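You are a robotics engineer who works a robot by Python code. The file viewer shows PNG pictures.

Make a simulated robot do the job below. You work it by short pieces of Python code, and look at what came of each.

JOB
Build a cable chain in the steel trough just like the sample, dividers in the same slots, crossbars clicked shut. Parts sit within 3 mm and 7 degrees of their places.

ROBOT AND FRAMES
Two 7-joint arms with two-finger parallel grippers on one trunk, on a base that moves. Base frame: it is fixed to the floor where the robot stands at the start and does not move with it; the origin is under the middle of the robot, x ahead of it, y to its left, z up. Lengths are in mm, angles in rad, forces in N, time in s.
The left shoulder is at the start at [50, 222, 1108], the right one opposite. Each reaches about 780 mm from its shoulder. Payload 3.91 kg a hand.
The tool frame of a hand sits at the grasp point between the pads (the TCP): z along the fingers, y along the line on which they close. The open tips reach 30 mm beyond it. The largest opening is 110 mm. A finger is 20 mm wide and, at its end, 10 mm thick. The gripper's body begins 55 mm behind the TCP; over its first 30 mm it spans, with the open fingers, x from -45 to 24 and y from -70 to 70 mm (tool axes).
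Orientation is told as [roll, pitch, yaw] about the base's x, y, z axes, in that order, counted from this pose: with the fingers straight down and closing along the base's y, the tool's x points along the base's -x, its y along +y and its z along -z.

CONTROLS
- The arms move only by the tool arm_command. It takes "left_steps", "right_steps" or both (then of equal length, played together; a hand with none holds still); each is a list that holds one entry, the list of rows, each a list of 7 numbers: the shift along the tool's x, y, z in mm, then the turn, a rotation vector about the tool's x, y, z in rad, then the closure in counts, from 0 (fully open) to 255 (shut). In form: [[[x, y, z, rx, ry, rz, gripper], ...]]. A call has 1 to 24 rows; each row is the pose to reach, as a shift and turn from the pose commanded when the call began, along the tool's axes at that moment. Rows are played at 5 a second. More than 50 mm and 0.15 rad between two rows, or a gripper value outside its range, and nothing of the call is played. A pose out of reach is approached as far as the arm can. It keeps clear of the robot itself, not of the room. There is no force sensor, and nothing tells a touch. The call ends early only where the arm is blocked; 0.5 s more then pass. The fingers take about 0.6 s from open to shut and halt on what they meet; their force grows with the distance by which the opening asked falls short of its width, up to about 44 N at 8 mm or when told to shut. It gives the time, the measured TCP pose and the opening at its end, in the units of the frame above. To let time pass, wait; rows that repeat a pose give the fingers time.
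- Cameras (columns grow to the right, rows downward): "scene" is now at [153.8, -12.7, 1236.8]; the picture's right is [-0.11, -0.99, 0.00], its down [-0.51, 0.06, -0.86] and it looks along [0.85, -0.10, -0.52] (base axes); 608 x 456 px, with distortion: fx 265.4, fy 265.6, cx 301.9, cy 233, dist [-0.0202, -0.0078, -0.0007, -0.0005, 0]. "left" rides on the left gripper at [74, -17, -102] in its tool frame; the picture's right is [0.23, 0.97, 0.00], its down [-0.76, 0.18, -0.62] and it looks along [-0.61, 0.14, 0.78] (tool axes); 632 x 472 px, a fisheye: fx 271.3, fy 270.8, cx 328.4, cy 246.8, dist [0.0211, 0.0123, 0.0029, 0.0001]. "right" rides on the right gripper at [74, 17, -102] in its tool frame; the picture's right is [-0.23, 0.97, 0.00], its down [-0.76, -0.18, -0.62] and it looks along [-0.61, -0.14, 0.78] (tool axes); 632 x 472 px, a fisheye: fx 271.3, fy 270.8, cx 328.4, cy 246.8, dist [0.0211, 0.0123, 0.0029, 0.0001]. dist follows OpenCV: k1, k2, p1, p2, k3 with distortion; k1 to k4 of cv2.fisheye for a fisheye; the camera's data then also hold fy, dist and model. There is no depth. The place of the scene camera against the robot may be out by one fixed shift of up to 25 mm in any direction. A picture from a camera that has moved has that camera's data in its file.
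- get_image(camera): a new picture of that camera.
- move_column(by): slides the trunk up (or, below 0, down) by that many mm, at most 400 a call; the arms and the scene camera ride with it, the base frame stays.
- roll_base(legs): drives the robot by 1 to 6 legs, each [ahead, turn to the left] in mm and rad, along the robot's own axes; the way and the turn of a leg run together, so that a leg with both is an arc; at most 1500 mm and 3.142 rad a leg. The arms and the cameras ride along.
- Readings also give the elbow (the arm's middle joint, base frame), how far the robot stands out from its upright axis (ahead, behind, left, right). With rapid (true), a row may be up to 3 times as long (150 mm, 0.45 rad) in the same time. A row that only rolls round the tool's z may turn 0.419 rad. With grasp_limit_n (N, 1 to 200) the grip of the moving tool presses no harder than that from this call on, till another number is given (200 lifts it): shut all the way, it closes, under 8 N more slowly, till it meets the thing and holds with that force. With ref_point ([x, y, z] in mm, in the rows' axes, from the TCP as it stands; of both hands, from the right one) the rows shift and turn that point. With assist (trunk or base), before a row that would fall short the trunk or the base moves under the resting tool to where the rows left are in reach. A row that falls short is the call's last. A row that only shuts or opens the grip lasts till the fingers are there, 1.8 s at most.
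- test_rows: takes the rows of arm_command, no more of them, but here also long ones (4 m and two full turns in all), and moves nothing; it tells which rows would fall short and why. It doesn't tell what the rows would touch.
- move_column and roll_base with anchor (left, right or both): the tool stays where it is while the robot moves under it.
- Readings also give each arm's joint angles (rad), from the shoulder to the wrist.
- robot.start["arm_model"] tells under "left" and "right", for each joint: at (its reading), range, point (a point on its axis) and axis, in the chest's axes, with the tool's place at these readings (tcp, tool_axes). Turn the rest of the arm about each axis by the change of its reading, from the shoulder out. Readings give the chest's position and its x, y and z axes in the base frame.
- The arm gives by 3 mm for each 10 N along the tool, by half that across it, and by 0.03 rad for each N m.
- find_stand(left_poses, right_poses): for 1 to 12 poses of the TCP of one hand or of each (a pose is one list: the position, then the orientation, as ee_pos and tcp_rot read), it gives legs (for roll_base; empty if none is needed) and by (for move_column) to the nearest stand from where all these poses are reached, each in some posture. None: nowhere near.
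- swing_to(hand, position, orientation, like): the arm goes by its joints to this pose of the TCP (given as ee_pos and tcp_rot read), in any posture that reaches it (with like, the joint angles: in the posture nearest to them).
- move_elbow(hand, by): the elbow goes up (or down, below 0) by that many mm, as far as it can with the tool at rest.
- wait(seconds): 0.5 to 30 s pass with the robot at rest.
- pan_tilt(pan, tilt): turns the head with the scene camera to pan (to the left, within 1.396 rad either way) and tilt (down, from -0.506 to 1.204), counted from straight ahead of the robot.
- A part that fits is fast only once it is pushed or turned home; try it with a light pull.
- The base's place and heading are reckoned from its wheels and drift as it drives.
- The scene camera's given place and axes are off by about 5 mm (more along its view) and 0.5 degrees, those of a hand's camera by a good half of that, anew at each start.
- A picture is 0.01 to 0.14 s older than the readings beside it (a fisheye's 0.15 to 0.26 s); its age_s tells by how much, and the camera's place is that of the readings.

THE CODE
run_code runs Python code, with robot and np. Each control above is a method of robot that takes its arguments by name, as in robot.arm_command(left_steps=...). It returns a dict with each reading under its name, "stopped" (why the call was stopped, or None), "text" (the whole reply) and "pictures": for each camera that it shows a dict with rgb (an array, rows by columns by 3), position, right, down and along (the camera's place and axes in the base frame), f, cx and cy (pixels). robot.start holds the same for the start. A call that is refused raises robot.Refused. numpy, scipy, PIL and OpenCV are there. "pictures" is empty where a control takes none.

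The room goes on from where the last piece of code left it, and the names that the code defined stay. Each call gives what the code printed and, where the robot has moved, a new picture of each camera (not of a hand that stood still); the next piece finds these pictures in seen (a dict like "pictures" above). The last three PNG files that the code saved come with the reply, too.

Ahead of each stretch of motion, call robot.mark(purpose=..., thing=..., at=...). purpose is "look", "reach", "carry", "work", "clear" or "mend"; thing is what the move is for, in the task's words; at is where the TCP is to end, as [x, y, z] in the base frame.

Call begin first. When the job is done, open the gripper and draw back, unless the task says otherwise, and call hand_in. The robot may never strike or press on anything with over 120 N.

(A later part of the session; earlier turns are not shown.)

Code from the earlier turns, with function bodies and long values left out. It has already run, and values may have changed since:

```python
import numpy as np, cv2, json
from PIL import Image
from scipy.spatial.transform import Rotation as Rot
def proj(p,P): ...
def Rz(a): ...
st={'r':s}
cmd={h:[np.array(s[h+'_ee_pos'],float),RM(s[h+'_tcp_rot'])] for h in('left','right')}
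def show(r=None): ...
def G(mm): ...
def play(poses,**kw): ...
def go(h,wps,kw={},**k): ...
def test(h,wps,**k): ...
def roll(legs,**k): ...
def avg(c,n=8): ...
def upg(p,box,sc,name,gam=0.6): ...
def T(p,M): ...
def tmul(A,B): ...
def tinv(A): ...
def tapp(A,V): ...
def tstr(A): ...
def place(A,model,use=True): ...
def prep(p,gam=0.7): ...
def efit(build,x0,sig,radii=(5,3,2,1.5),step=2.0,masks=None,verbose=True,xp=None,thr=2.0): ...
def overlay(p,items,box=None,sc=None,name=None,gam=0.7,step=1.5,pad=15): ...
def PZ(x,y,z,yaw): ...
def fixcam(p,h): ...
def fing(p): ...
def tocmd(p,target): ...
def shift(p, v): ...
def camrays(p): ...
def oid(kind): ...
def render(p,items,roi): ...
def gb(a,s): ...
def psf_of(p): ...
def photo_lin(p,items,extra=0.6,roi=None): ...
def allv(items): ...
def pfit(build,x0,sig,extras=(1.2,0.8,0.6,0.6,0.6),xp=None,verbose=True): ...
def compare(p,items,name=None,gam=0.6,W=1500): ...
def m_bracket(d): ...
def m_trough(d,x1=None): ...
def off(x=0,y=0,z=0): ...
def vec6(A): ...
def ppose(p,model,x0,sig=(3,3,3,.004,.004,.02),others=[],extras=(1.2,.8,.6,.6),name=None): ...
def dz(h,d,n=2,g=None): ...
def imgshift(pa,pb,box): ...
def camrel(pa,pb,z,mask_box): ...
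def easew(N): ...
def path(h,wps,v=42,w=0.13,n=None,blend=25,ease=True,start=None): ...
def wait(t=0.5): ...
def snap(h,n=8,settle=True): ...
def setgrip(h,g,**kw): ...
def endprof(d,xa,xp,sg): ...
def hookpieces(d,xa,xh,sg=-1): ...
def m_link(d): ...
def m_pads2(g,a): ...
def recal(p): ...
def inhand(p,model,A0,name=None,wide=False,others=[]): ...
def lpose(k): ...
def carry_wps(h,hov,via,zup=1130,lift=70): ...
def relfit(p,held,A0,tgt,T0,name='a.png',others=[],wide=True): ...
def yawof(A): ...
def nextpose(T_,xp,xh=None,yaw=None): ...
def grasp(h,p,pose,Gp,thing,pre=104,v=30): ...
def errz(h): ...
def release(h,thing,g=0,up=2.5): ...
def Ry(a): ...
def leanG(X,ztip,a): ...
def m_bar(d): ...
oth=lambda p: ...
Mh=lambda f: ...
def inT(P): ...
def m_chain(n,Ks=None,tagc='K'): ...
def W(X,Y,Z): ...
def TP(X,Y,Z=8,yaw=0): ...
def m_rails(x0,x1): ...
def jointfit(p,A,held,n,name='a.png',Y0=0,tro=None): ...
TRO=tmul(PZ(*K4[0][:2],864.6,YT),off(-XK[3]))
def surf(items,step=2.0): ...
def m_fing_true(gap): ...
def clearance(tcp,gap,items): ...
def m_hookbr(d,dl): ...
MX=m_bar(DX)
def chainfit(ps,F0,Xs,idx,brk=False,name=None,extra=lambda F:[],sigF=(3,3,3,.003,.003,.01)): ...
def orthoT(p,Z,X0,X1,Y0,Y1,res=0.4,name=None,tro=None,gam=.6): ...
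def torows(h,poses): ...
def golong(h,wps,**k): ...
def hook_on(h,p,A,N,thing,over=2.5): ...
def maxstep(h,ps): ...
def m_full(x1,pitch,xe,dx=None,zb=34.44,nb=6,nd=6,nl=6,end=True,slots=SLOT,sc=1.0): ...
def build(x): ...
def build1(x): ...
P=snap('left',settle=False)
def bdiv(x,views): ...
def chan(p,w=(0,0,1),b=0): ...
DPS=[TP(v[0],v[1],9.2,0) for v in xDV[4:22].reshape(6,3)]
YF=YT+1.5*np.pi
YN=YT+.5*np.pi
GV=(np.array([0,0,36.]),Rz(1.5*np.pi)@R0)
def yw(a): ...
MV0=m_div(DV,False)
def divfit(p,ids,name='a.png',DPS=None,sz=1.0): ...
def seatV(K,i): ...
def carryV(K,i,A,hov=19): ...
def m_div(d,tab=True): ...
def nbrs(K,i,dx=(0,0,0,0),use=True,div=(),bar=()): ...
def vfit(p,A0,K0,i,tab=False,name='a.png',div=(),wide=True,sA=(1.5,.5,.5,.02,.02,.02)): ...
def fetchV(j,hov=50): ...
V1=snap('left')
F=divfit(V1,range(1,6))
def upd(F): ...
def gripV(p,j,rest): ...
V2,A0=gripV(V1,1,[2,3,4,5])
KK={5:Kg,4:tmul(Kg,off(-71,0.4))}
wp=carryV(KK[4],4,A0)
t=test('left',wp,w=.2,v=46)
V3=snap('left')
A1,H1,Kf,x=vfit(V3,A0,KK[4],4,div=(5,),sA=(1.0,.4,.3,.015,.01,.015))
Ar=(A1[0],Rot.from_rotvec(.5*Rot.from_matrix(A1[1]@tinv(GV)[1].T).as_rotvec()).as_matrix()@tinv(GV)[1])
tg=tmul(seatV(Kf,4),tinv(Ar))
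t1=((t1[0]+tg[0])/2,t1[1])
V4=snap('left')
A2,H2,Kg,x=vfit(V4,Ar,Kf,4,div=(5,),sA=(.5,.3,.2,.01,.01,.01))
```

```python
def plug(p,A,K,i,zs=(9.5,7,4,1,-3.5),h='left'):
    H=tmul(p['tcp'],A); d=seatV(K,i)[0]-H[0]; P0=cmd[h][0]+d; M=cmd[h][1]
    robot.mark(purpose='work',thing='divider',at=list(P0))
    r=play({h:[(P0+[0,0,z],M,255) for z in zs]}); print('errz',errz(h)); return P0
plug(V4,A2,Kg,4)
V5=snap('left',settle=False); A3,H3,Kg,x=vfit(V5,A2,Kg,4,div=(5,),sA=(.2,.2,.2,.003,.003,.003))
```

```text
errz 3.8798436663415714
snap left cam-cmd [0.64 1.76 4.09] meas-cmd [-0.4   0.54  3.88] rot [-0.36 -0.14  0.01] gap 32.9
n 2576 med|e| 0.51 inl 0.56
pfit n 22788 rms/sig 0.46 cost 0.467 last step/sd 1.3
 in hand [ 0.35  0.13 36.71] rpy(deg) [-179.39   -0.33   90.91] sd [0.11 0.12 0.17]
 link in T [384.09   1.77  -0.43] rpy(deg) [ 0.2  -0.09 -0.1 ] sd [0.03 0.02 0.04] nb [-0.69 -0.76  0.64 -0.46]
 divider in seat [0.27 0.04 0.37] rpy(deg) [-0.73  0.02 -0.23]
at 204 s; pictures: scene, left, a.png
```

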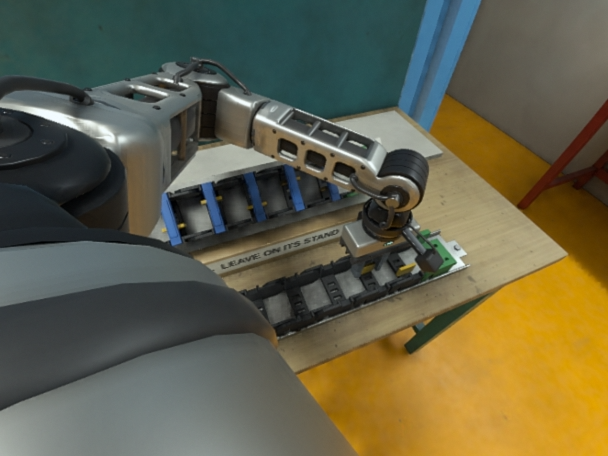

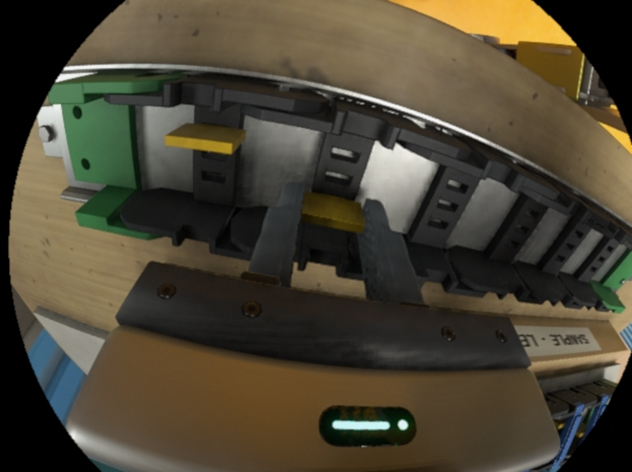

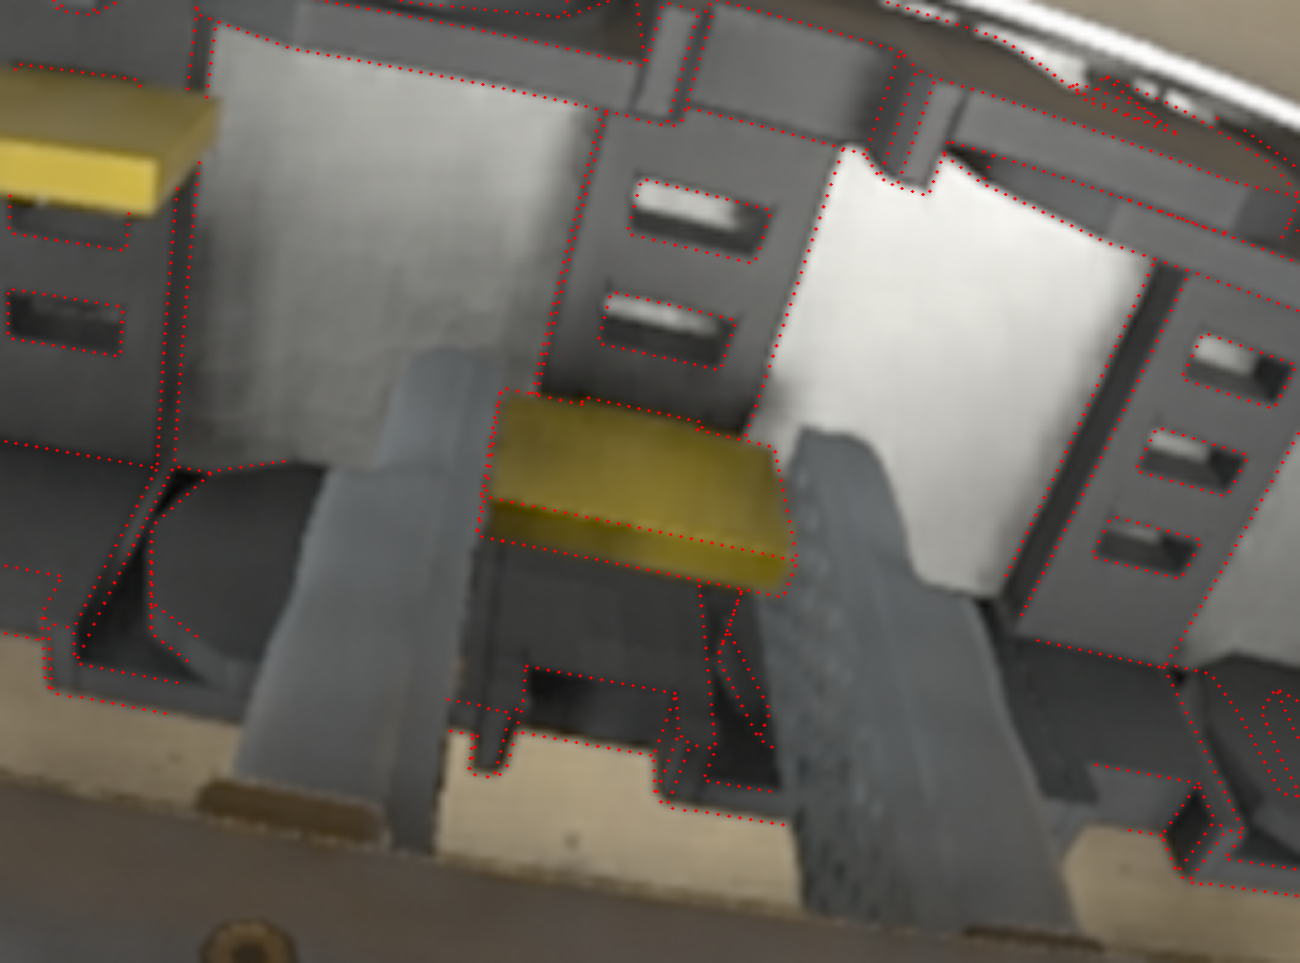

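```python
KK[4]=Kg; KK[3]=tmul(Kg,off(-71.3,-.7))
r=release('left','divider',g=G(52),up=2.5)
wp=fetchV(2); ps=path('left',wp,w=.2,v=46); print(len(ps),maxstep('left',ps)); t=test('left',wp,w=.2,v=46); print(t)
assert t.startswith('every')
robot.mark(purpose='reach',thing='divider',at=list(tmul(DPS[2],GV)[0]))
r=go('left',wp,kw=dict(rapid=True),w=.2,v=46); show()
V1=snap('left'); F=divfit(V1,range(2,6))
for i in F: print(i,tstr(tmul(tinv(TRO),F[i])))
```

```text
21 (np.float64(44.384742427935244), 0.19297714099102273)
every row is in reach
t 209.6 stopped None base [184.2, 131.3, -1.158] chest [185.1, 130.4, 1230.2]
  left [845.6, 205.5, 960.9] [0.0, 0.001, -3.087] gap 61.7 q [1.419, 1.969, -1.759, 1.557, -1.506, 1.243, 0.785] elb [632.3, 376.3, 1242.9] err [-1.66 -0.39  0.88]
  right [184.2, -263.6, 1084.5] [-0.002, 0.003, 2.543] gap 109.7 q [1.487, 0.813, -1.314, 2.129, -1.515, 1.765, 0.754] elb [-98.1, -287.4, 1216.2] err [ 0.2 -1.8 -0.4]
snap left cam-cmd [-2.54  0.4  -0.38] meas-cmd [-1.66 -0.29  0.98] rot [ 0.03 -0.12 -0.13] gap 61.7
n 365 med|e| 0.24 inl 0.91
pfit n 3575 rms/sig 0.37 cost 0.213 last step/sd 0.1
[-1.45 -0.45 -0.26] [[ 0.37  0.04 -0.  ]
 [ 0.22 -0.27 -0.  ]
 [-0.41  0.15  0.  ]
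 [-0.14 -0.08 -0.  ]]
2 [ 74.75 366.76   9.16] rpy(deg) [0.   0.   0.32]
3 [ 74.89 311.48   9.16] rpy(deg) [0.   0.   0.22]
4 [-20.41 366.45   9.16] rpy(deg) [0.   0.   0.44]
5 [-20.09 311.38   9.16] rpy(deg) [0.   0.   0.39]
at 210 s; pictures: scene, left, a.png
```

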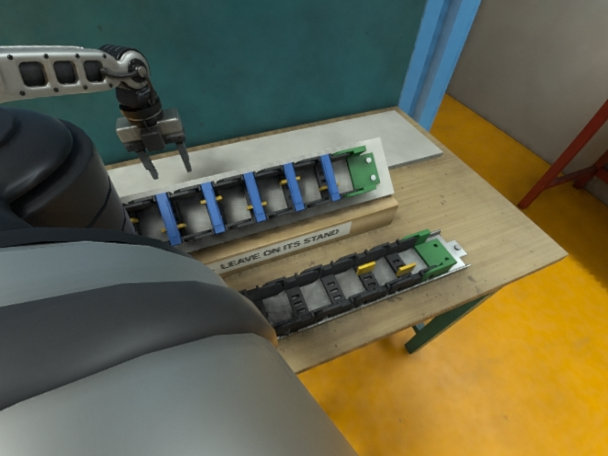

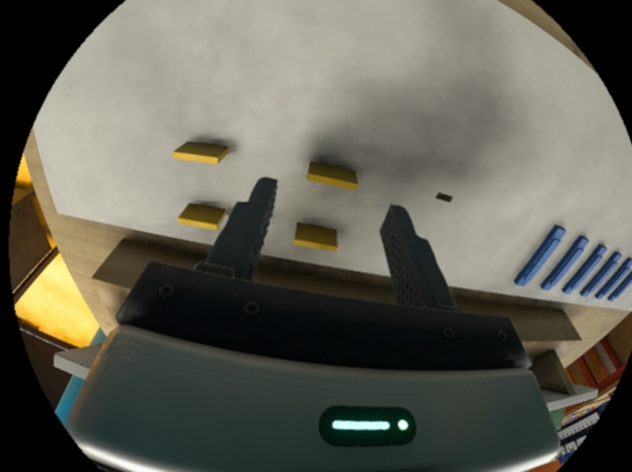

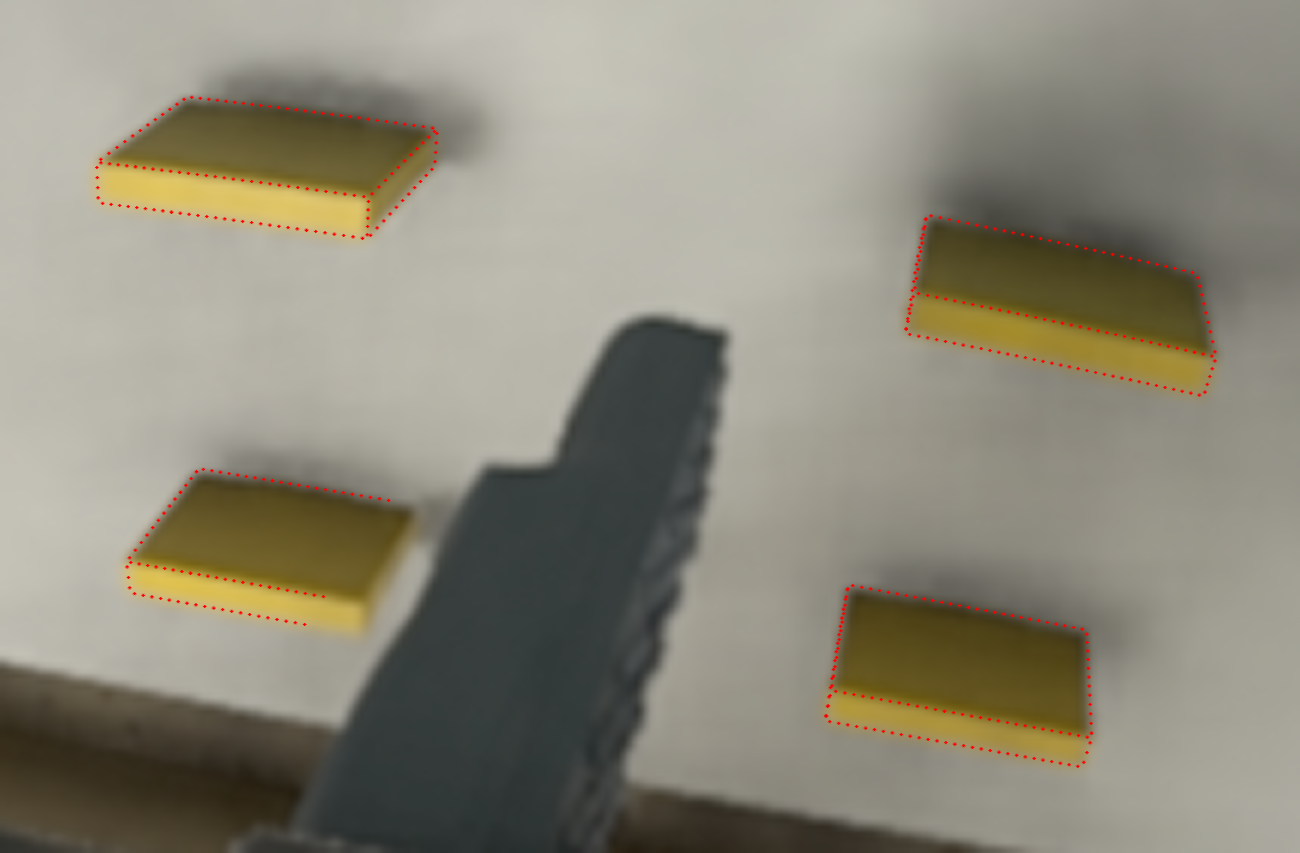

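```python
def half(p,f=.5):
    q=dict(p); q['cmd']=(p['tcp'][0]+(p['cmd'][0]-p['tcp'][0])*f,p['cmd'][1]); return q
upd(F)
V2,A0=gripV(half(V1),2,[3,4,5])
def carryV(K,i,A,hov=16,bow=0):
    tg=tmul(seatV(K,i),tinv(A)); a=inT(cmd['left'][0]); b=inT(tg[0]); y0=YF
    f=lambda s:a[0]+(b[0]-a[0])*s
    return [(W(a[0],a[1],a[2]+45),None,None),(W(f(.2),300,235),yw(y0-.6),None),(W(f(.6)+bow*.5,200,255),yw(y0-1.4),None),(W(f(1)+bow,55,235),yw(y0-2.5),None),(tg[0]+[0,0,hov+50],tg[1],None),(tg[0]+[0,0,hov],tg[1],None)]
wp=carryV(KK[3],3,A0,bow=15); t=test('left',wp,w=.2,v=46); print(t)
for q in path('left',wp,w=.2,v=46): print(inT(q[0]).round(0),np.linalg.norm(inT(q[0])+[0,0,190]-[85,-72,370]).round(0))
```

```text
gap 32.8
snap left cam-cmd [-1.01  0.64 -1.08] meas-cmd [-1.11  1.15  0.59] rot [-0.22 -0.1   0.08] gap 32.8
 kin [-0.02  0.71 35.61] rpy(deg) [-179.96   -0.26   90.21]
 shift [ 0.22  0.27 -0.02] [0.06 0.05 0.1 ]
 vis [ 0.22  0.45 35.63] rpy(deg) [-179.96   -0.26   90.21]
every row is in reach
[ 75. 367.  72.] 453.0
[ 83. 357. 114.] 434.0
[ 96. 338. 154.] 411.0
[109. 320. 193.] 393.0
[123. 300. 228.] 377.0
[146. 277. 240.] 359.0
[171. 252. 245.] 342.0
[197. 228. 249.] 327.0
[221. 203. 254.] 315.0
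[241. 177. 252.] 303.0
[260. 151. 248.] 291.0
[278. 125. 245.] 283.0
[297.  99. 241.] 279.0
[315.  73. 237.] 278.0
[325.  49. 222.] 272.0
[322.  28. 185.] 257.0
[317.   7. 146.] 247.0
[313. -10. 107.] 248.0
[313. -13.  76.] 257.0
[313. -13.  62.] 263.0
[313. -13.  60.] 264.0
at 212 s; pictures: scene, left
```

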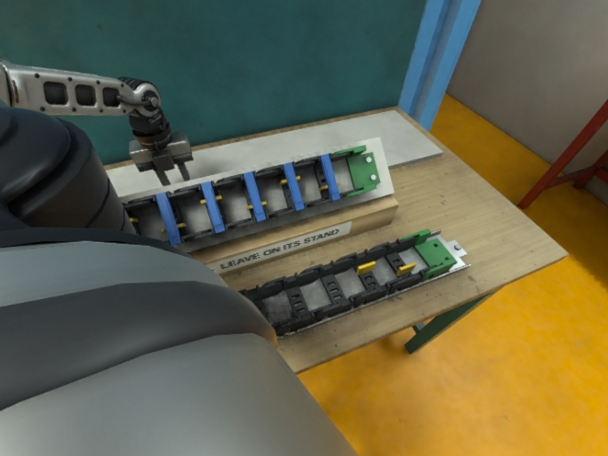

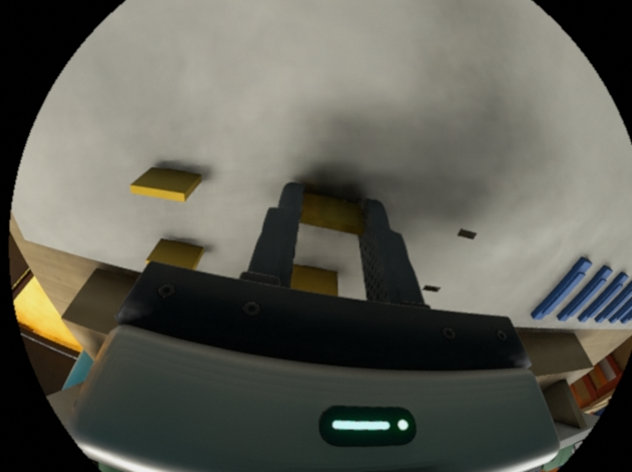

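```python
robot.mark(purpose='carry',thing='divider',at=list(wp[-1][0]-[0,0,16]))
r=go('left',wp,kw=dict(rapid=True),w=.19,v=44); show()
V3=snap('left'); A1,H1,Kf,x=vfit(V3,A0,KK[3],3,div=(4,5),sA=(1.0,.4,.3,.01,.005,.01))
```

```text
t 216.4 stopped None base [184.2, 131.3, -1.158] chest [185.3, 130.5, 1228.3]
  left [476.7, -49.0, 925.3] [-0.003, -0.008, 0.043] gap 32.8 q [1.107, 1.045, -1.562, 2.37, -2.021, 1.471, -0.59] elb [697.3, 135.3, 1155.9] err [-1.63  2.01  0.45]
  right [184.2, -263.7, 1084.5] [-0.002, 0.003, 2.543] gap 109.7 q [1.485, 0.812, -1.304, 2.129, -1.511, 1.773, 0.754] elb [-95.6, -285.2, 1218.2] err [ 0.2 -1.9 -0.4]
snap left cam-cmd [-1.72  1.85  0.46] meas-cmd [-1.63  2.11  0.75] rot [ 0.03 -0.15 -0.08] gap 32.8
n 1877 med|e| 0.53 inl 0.56
pfit n 16243 rms/sig 0.36 cost 0.313 last step/sd 0.2
 in hand [-0.51  0.25 35.65] rpy(deg) [-179.82    0.19   90.61] sd [0.16 0.12 0.27]
 link in T [313.72  -0.21   0.41] rpy(deg) [-0.11  0.13  0.08] sd [0.07 0.04 0.08] nb [-0.51 -0.41  0.62  0.53]
 divider in seat [-3.35  0.57 15.56] rpy(deg) [ 0.28 -0.01 -0.86]
at 217 s; pictures: scene, left, a.png
```

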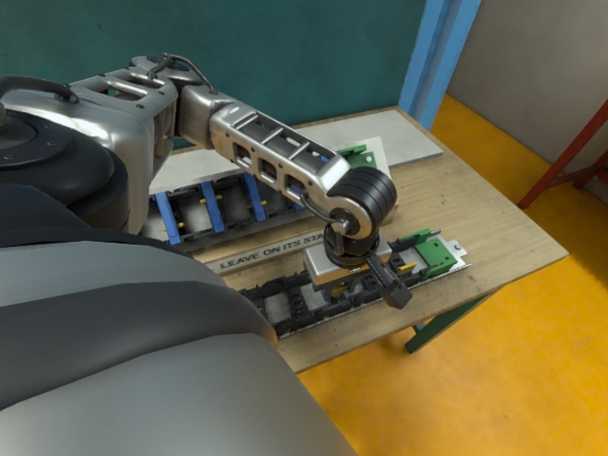

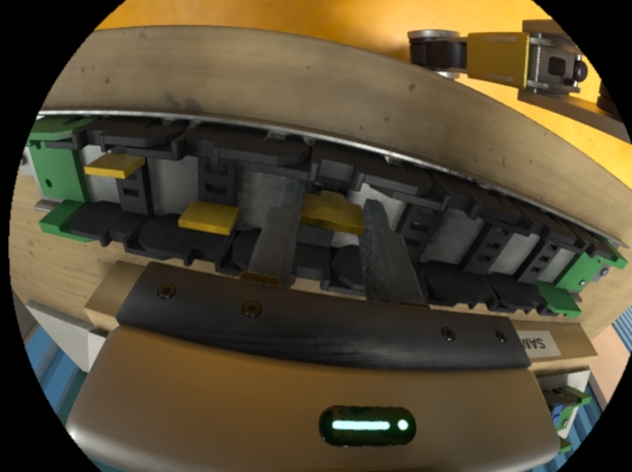

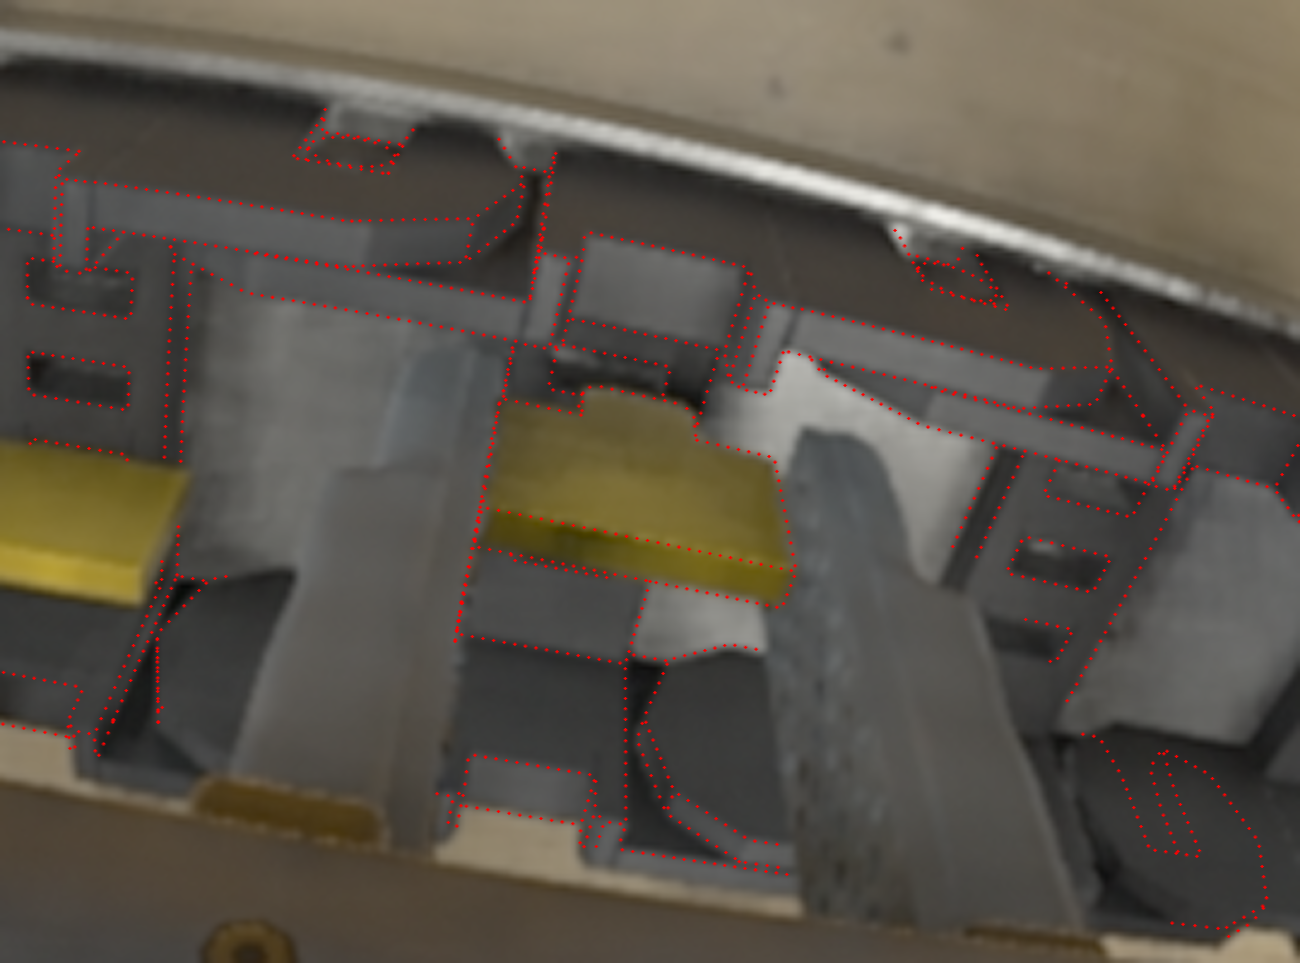

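```python
def alignV(p,A,K,i,z=10.8,f=.65,h='left'):
    Ar=(A[0],Rot.from_rotvec(.5*Rot.from_matrix(A[1]@tinv(GV)[1].T).as_rotvec()).as_matrix()@tinv(GV)[1])
    tg=tmul(seatV(K,i),tinv(Ar)); t1=tocmd(half(p,f),tg)
    z0=(cmd[h][0]-t1[0])[2]
    r=play({h:[(t1[0]+[0,0,zz],t1[1],255) for zz in (z+(z0-z)*.3,z)]}); return Ar
def seaterr(H,K,i): return tmul(tinv(seatV(K,i)),H)[0]*[-1,-1,1]
Ar=alignV(V3,A1,Kf,3)
V4=snap('left'); A2,H2,Kg,x=vfit(V4,Ar,Kf,3,div=(4,5),sA=(.5,.3,.2,.005,.005,.005),name='b.png')
e=seaterr(H2,Kg,3); print(e)
if np.abs(e[:2]).max()<1.3:
    plug(V4,A2,Kg,3)
    V5=snap('left',settle=False); A3,H3,Kg,x=vfit(V5,A2,Kg,3,div=(4,5),sA=(.2,.2,.2,.003,.003,.003))
```

```text
snap left cam-cmd [-0.6   1.65  0.61] meas-cmd [-0.75  1.42  0.8 ] rot [ 0.09 -0.04 -0.18] gap 32.8
n 1704 med|e| 0.48 inl 0.61
pfit n 15330 rms/sig 0.34 cost 0.304 last step/sd 0.3
 in hand [-0.45  0.31 35.67] rpy(deg) [-179.63    0.26   90.51] sd [0.12 0.1  0.19]
 link in T [313.71   0.42   0.2 ] rpy(deg) [-0.13  0.1   0.05] sd [0.07 0.05 0.1 ] nb [-0.45 -0.33  0.64  0.55]
 divider in seat [-0.33 -0.36 11.3 ] rpy(deg) [-0.37  0.26 -0.28]
[-0.33 -0.36 11.3 ]
errz 4.60668656696464
snap left cam-cmd [0.52 0.66 4.02] meas-cmd [-0.9   0.61  4.61] rot [ 0.1  -0.23 -0.19] gap 32.8
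n 1658 med|e| 0.47 inl 0.62
pfit n 14920 rms/sig 0.36 cost 0.298 last step/sd 0.3
 in hand [-0.31  0.39 35.7 ] rpy(deg) [-179.53    0.26   90.54] sd [0.1  0.13 0.17]
 link in T [314.25   1.14   0.27] rpy(deg) [ 0.   -0.09  0.1 ] sd [0.06 0.04 0.09] nb [-0.29 -0.42  0.31  0.38]
 divider in seat [ 0.32 -0.28  0.03] rpy(deg) [-0.41  0.46 -0.36]
at 219 s; pictures: scene, left, b.png, a.png
```

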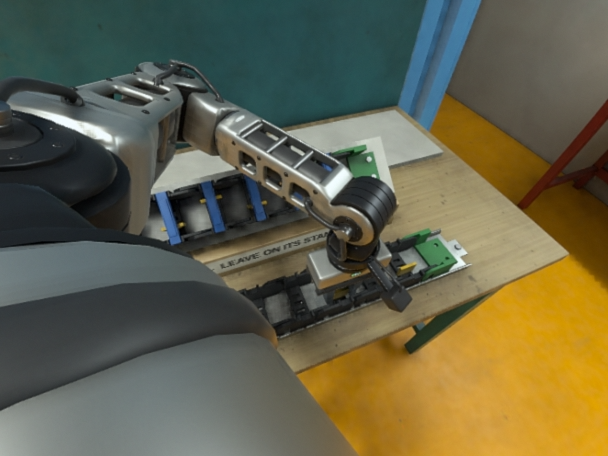

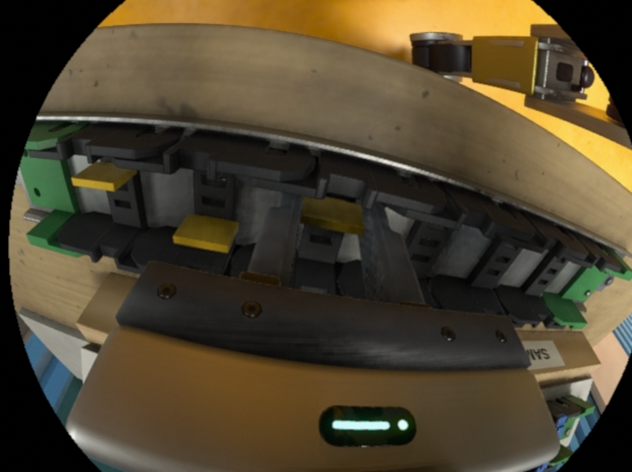

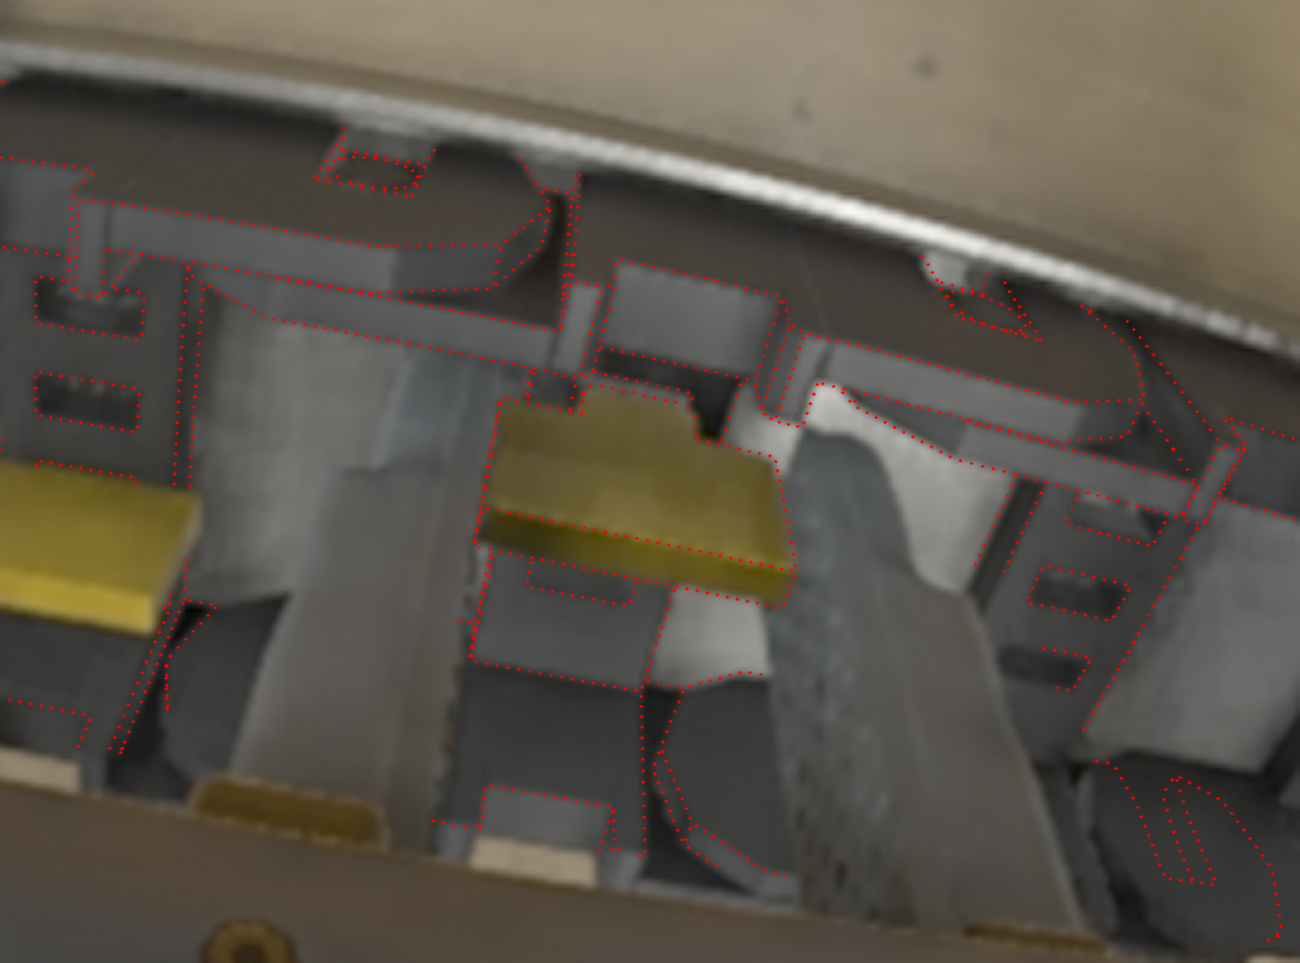

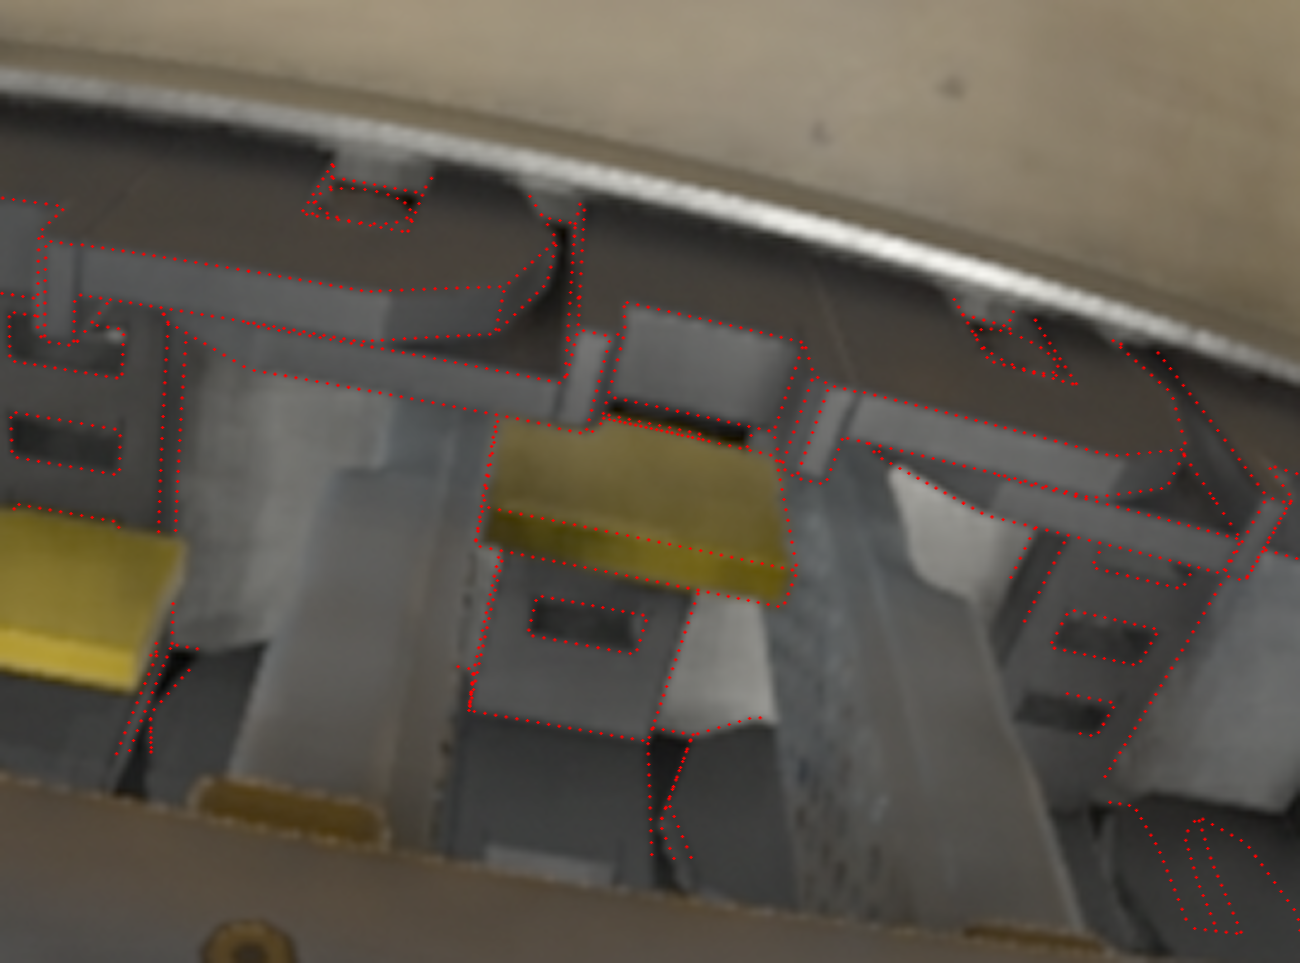

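```python
KK[3]=Kg
print(st['r']['text'][:1500])
Rx=snap('right',settle=False)
def floorview(p):
    xs=np.arange(-1300,900,4.); ys=np.arange(600,-1300,-4.); X,Y=np.meshgrid(xs,ys)
    P=tapp(TRO,np.stack([X,Y,np.full_like(X,-864.6)],-1)); uv=proj(p,P).astype(np.float32)
    d=P-p['position']; c=(d@p['along'])/np.linalg.norm(d,axis=-1)
    im=cv2.remap(p['f32'].astype(np.float32),uv[...,0],uv[...,1],cv2.INTER_LINEAR); im[c<.3]=0; im=(np.clip(im/255,0,1)**.7*255).astype(np.uint8)
    for (a,b),col in(((115,-298),(255,0,0)),((-62,-367),(0,0,255))): cv2.circle(im,(int((a+1300)/4),int((600-b)/4)),95,col,1)
    return im
Image.fromarray(np.hstack([floorview(q) for q in (Rx,V3,P)])).save('a.png')
upg(V3,(0,0,632,472),2,'b.png')
```

```text
time: 219.2
left_ee_pos: [477.0, -53.4, 910.1]
left_tcp_rot: [0.001, 0.0, 0.054]
left_finger_gap: 32.8
left_joint angles: [1.077, 1.026, -1.576, 2.325, -2.053, 1.442, -0.595]
left_elbow: [691.9, 135.0, 1145.1]
right_ee_pos: [184.4, -261.0, 1085.5]
right_tcp_rot: [-0.002, 0.003, 2.543]
right_finger_gap: 109.7
right_joint angles: [1.485, 0.812, -1.304, 2.129, -1.511, 1.773, 0.754]
right_elbow: [-95.6, -285.2, 1218.2]
left joints allow a turn about the tool's z of: [2.443, -4.014]
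trunk travel left (down, up): [-471.0, 11.0]
robot x, y, heading: [184.2, 131.4, -1.158]
stands out: [454.0, 293.0, 524.0, 490.0]
chest position: [184.4, 131.4, 1229.1]
chest axes: [[0.399, -0.917, 0.001], [0.917, 0.399, 0.0001], [-0.0005, 0.0009, 1.0]]
head pan, tilt: [0.85, 0.901]
snap right cam-cmd [-0.31  1.92  1.22] meas-cmd [0.4 0.8 0.6] rot [0.02 0.1  0.1 ] gap 109.7
at 219 s; pictures: a.png, b.png
```

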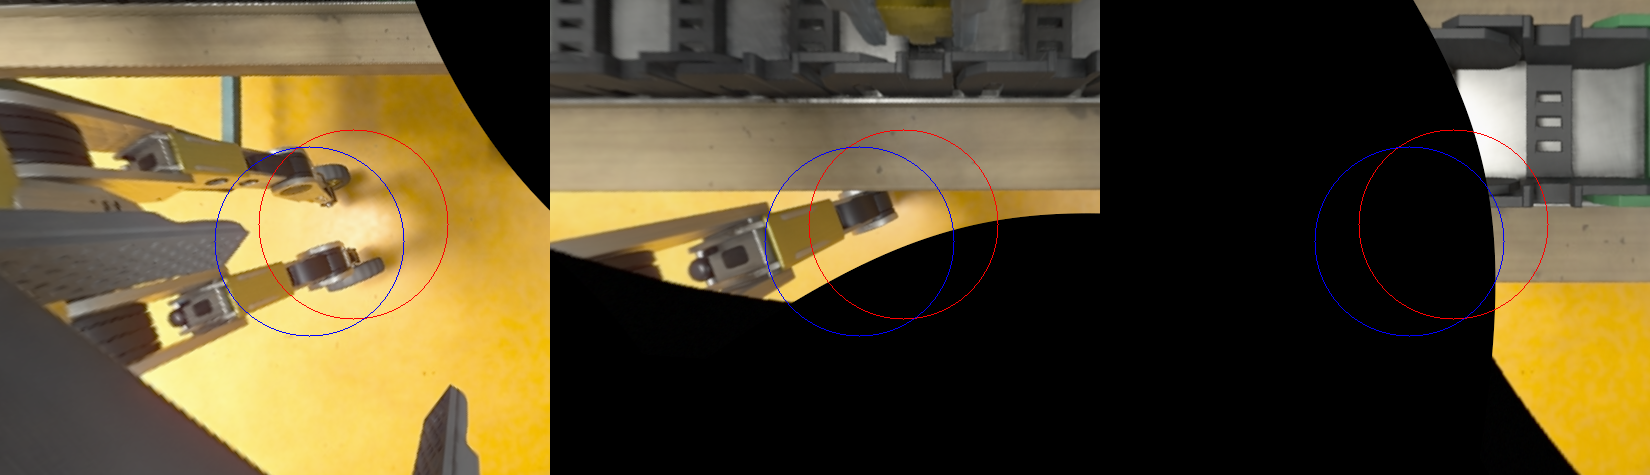

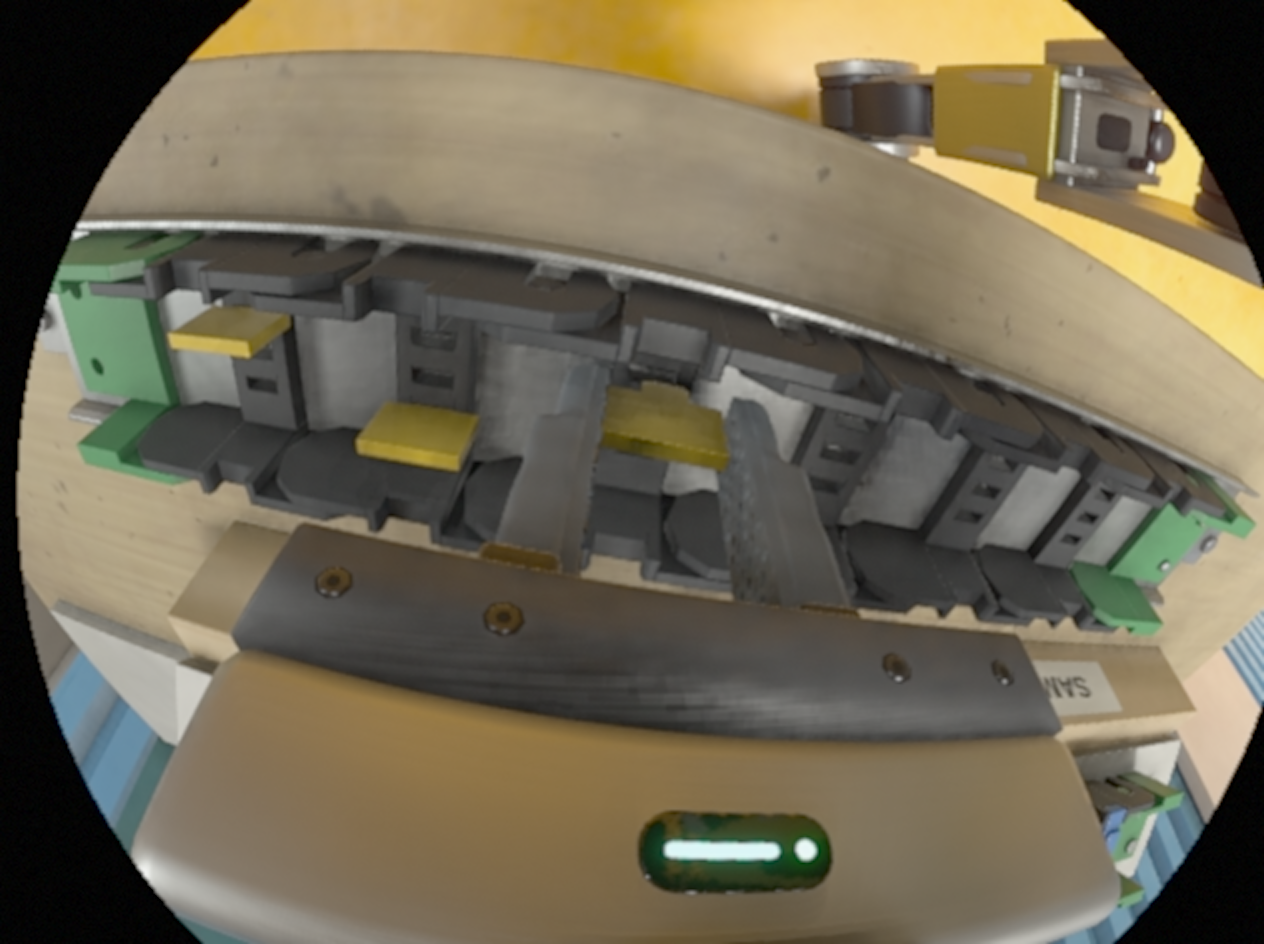

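```python
a=inT(cmd['left'][0])
wp=[(W(a[0],a[1],a[2]+60),None,None),(W(325,50,230),yw(YN+.6),G(62)),(W(295,180,248),yw(YN+1.7),None),(W(265,320,232),yw(YN+2.7),None),(W(251,386,175),yw(YF),None)]
t=test('left',wp,w=.2,v=46); print(t); assert t.startswith('every')
r=release('left','divider',g=G(52),up=2.5)
robot.mark(purpose='reach',thing='divider',at=list(tmul(DPS[3],GV)[0]))
r=go('left',wp,kw=dict(rapid=True),w=.2,v=46); show()
assert not r['stopped']
V0=snap('left',settle=True); S0=avg('scene'); R6=snap('right',settle=False)
r=roll([[-190,0]]); show()
V1=snap('left'); R7=snap('right',settle=False); S1=avg('scene')
upg(V0,(0,0,632,472),2,'a.png')
```

```text
every row is in reach
t 224.4 stopped None base [184.2, 131.3, -1.158] chest [185.1, 129.5, 1228.2]
  left [873.0, 32.5, 1039.4] [0.004, -0.003, -3.093] gap 62.1 q [1.26, 1.517, -1.236, 1.33, -1.588, 1.59, 1.019] elb [694.6, 258.9, 1223.0] err [-0.62  2.54 -0.2 ]
  right [184.6, -261.9, 1084.0] [-0.002, 0.003, 2.541] gap 109.7 q [1.487, 0.812, -1.304, 2.129, -1.51, 1.775, 0.754] elb [-97.2, -285.8, 1214.9] err [ 0.6 -0.1 -0.9]
snap left cam-cmd [-1.01  1.37 -2.12] meas-cmd [-0.82  2.44  0.  ] rot [-0.24  0.2  -0.15] gap 62.1
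snap right cam-cmd [ 0.38  1.39 -0.19] meas-cmd [ 0.6 -0.1 -0.9] rot [0.04 0.12 0.11] gap 109.7
t 226.7 stopped None base [110.5, 302.8, -1.157] chest [109.2, 303.3, 1228.6]
  left [796.3, 203.6, 1038.1] [0.006, -0.003, -3.098] gap 62.1 q [1.26, 1.517, -1.236, 1.332, -1.588, 1.59, 1.019] elb [620.7, 429.2, 1226.7] err [0. 0. 0.]
  right [107.8, -88.5, 1085.1] [-0.002, 0.003, 2.539] gap 109.7 q [1.487, 0.812, -1.304, 2.129, -1.51, 1.775, 0.754] elb [-173.5, -109.3, 1217.3] err [0. 0. 0.]
snap left cam-cmd [-0.27 -1.24 -1.35] meas-cmd [-0.1  0.1 -0.1] rot [-0.04 -0.   -0.01] gap 62.1
snap right cam-cmd [ 1.09 -0.59  0.98] meas-cmd [ 0.   0.2 -0.2] rot [0.08 0.12 0.02] gap 109.7
at 227 s; pictures: scene, right, left, a.png
```

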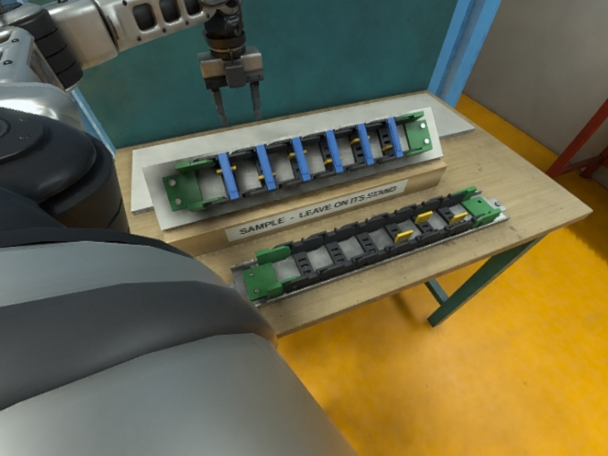

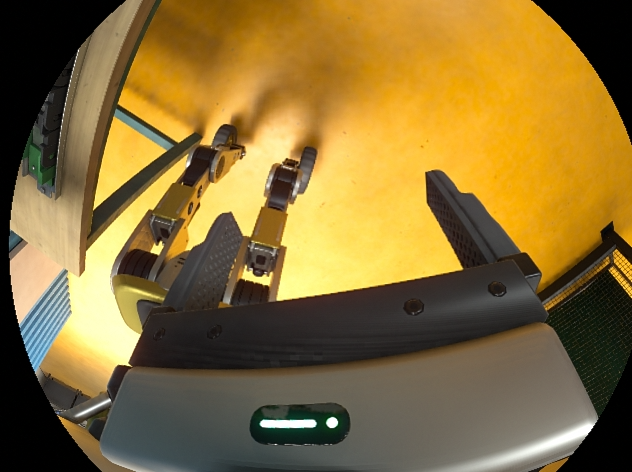

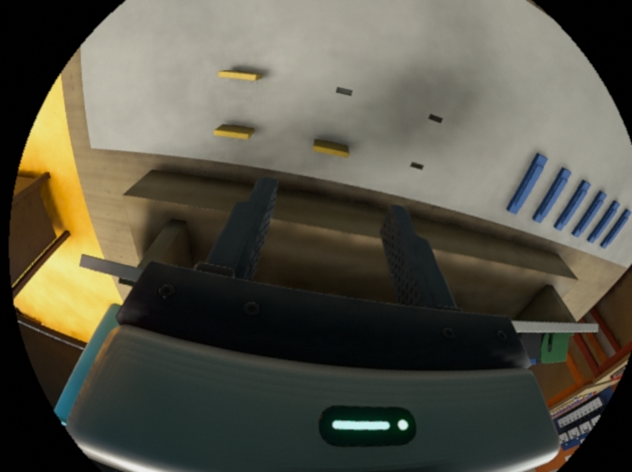

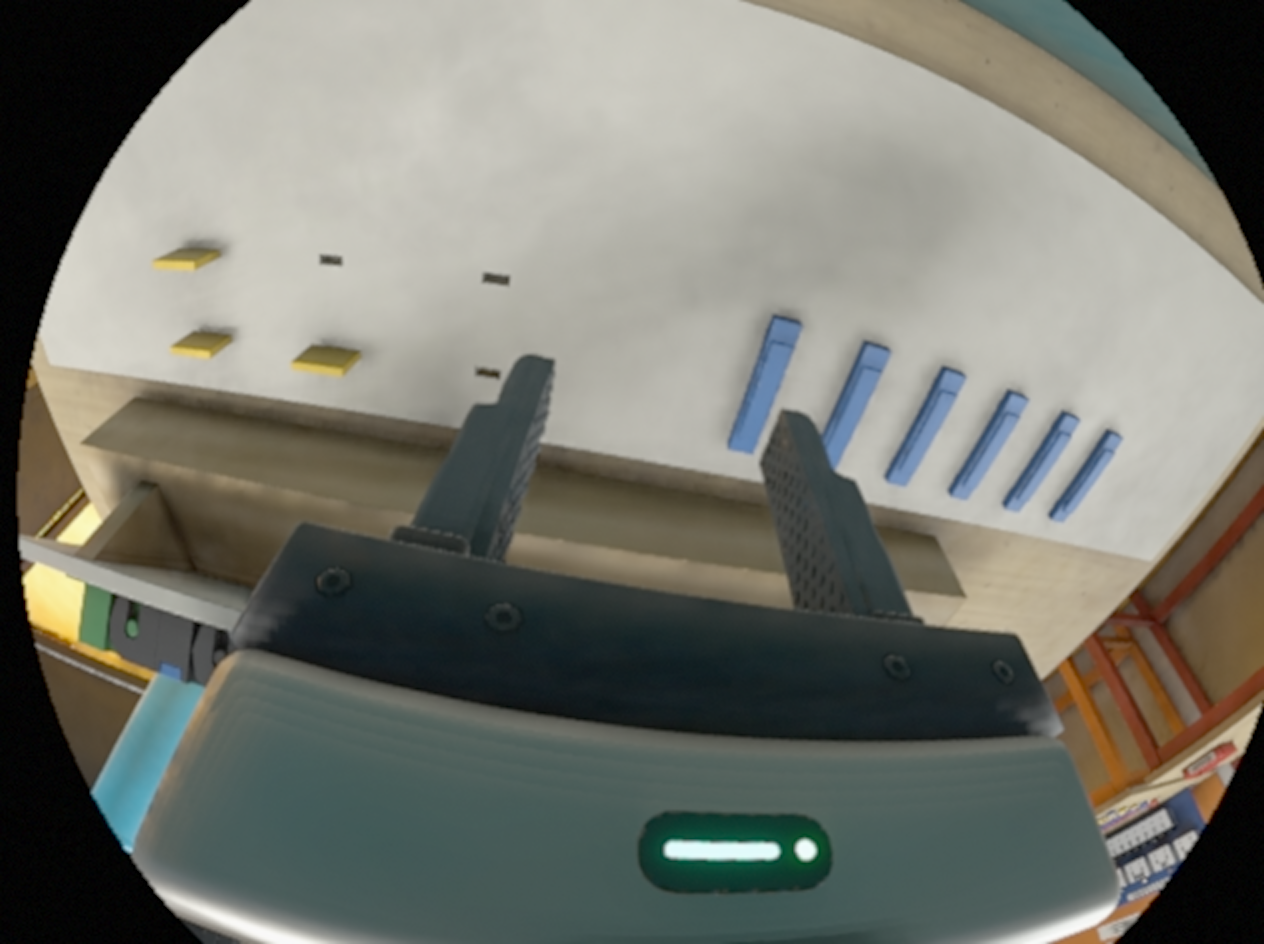

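```python
DT_=[tmul(tinv(TRO),d) for d in DPS]
KT={i:tmul(tinv(TRO),KK[i]) for i in KK}
XB0=[(322,351),(375,351),(428,351),(483,351),(535,351),(587,351)]
def bb(x,q): return [(q,sum([place(TP(x[1+3*i],x[2+3*i],x[0],x[3+3*i]),MX,'X%d'%i) for i in range(6)],[])+fing(q))]
x0=np.r_[8.8,np.array([[a,b,0] for a,b in XB0]).ravel()]
pr=chan(V0,(1,0,0)); prep(pr)
x,sd=efit(lambda x:bb(x,pr),x0,np.r_[.3,[4,5,.05]*6],radii=(7,5,3,2,1.5))
x,sd=pfit(lambda x:bb(x,V0),x,np.r_[.5,[4,5,.05]*6],xp=x0); print(x[0],x[1:].reshape(6,3))
XT_=[PZ(x[1+3*i],x[2+3*i],x[0],x[3+3*i]) for i in range(6)]
overlay(*bb(x,V0)[0],name='a.png')
F=divfit(V0,[3,4,5],name=None)
for i in F: print(i,tstr(tmul(tinv(TRO),F[i])),DT_[i][0])
def mat_items(T_,dv,bars): return sum([place(tmul(T_,tmul(tinv(TRO),F[i])),MV0,'D%d'%i) for i in dv],[])+sum([place(tmul(T_,XT_[i]),MX,'X%d'%i) for i in bars],[])
overlay(V1,mat_items(TRO,[3,4,5],range(6))+fing(V1),name='b.png')
```

```text
n 838 med|e| 0.44 inl 0.63
pfit n 7002 rms/sig 0.56 cost 0.560 last step/sd 1.8
7.632713608814328 [[319.22 351.22   0.01]
 [373.77 351.1    0.01]
 [428.44 349.48   0.01]
 [483.3  348.66   0.01]
 [538.13 348.83   0.02]
 [583.63 353.48  -0.01]]
n 171 med|e| 0.25 inl 0.89
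pfit n 1616 rms/sig 0.46 cost 0.360 last step/sd 0.0
[2.31 0.69 0.09] [[-0.53  0.14  0.  ]
 [ 0.26 -0.1   0.01]
 [ 0.2   0.23  0.02]]
3 [ 73.78 313.96   9.25] rpy(deg) [0.   0.   0.52] [ 74.89 311.48   9.16]
4 [-20.72 368.69   9.25] rpy(deg) [0. 0. 1.] [-20.41 366.45   9.16]
5 [-20.46 313.95   9.25] rpy(deg) [0.   0.   1.33] [-20.09 311.38   9.16]
at 227 s; pictures: a.png, b.png
```

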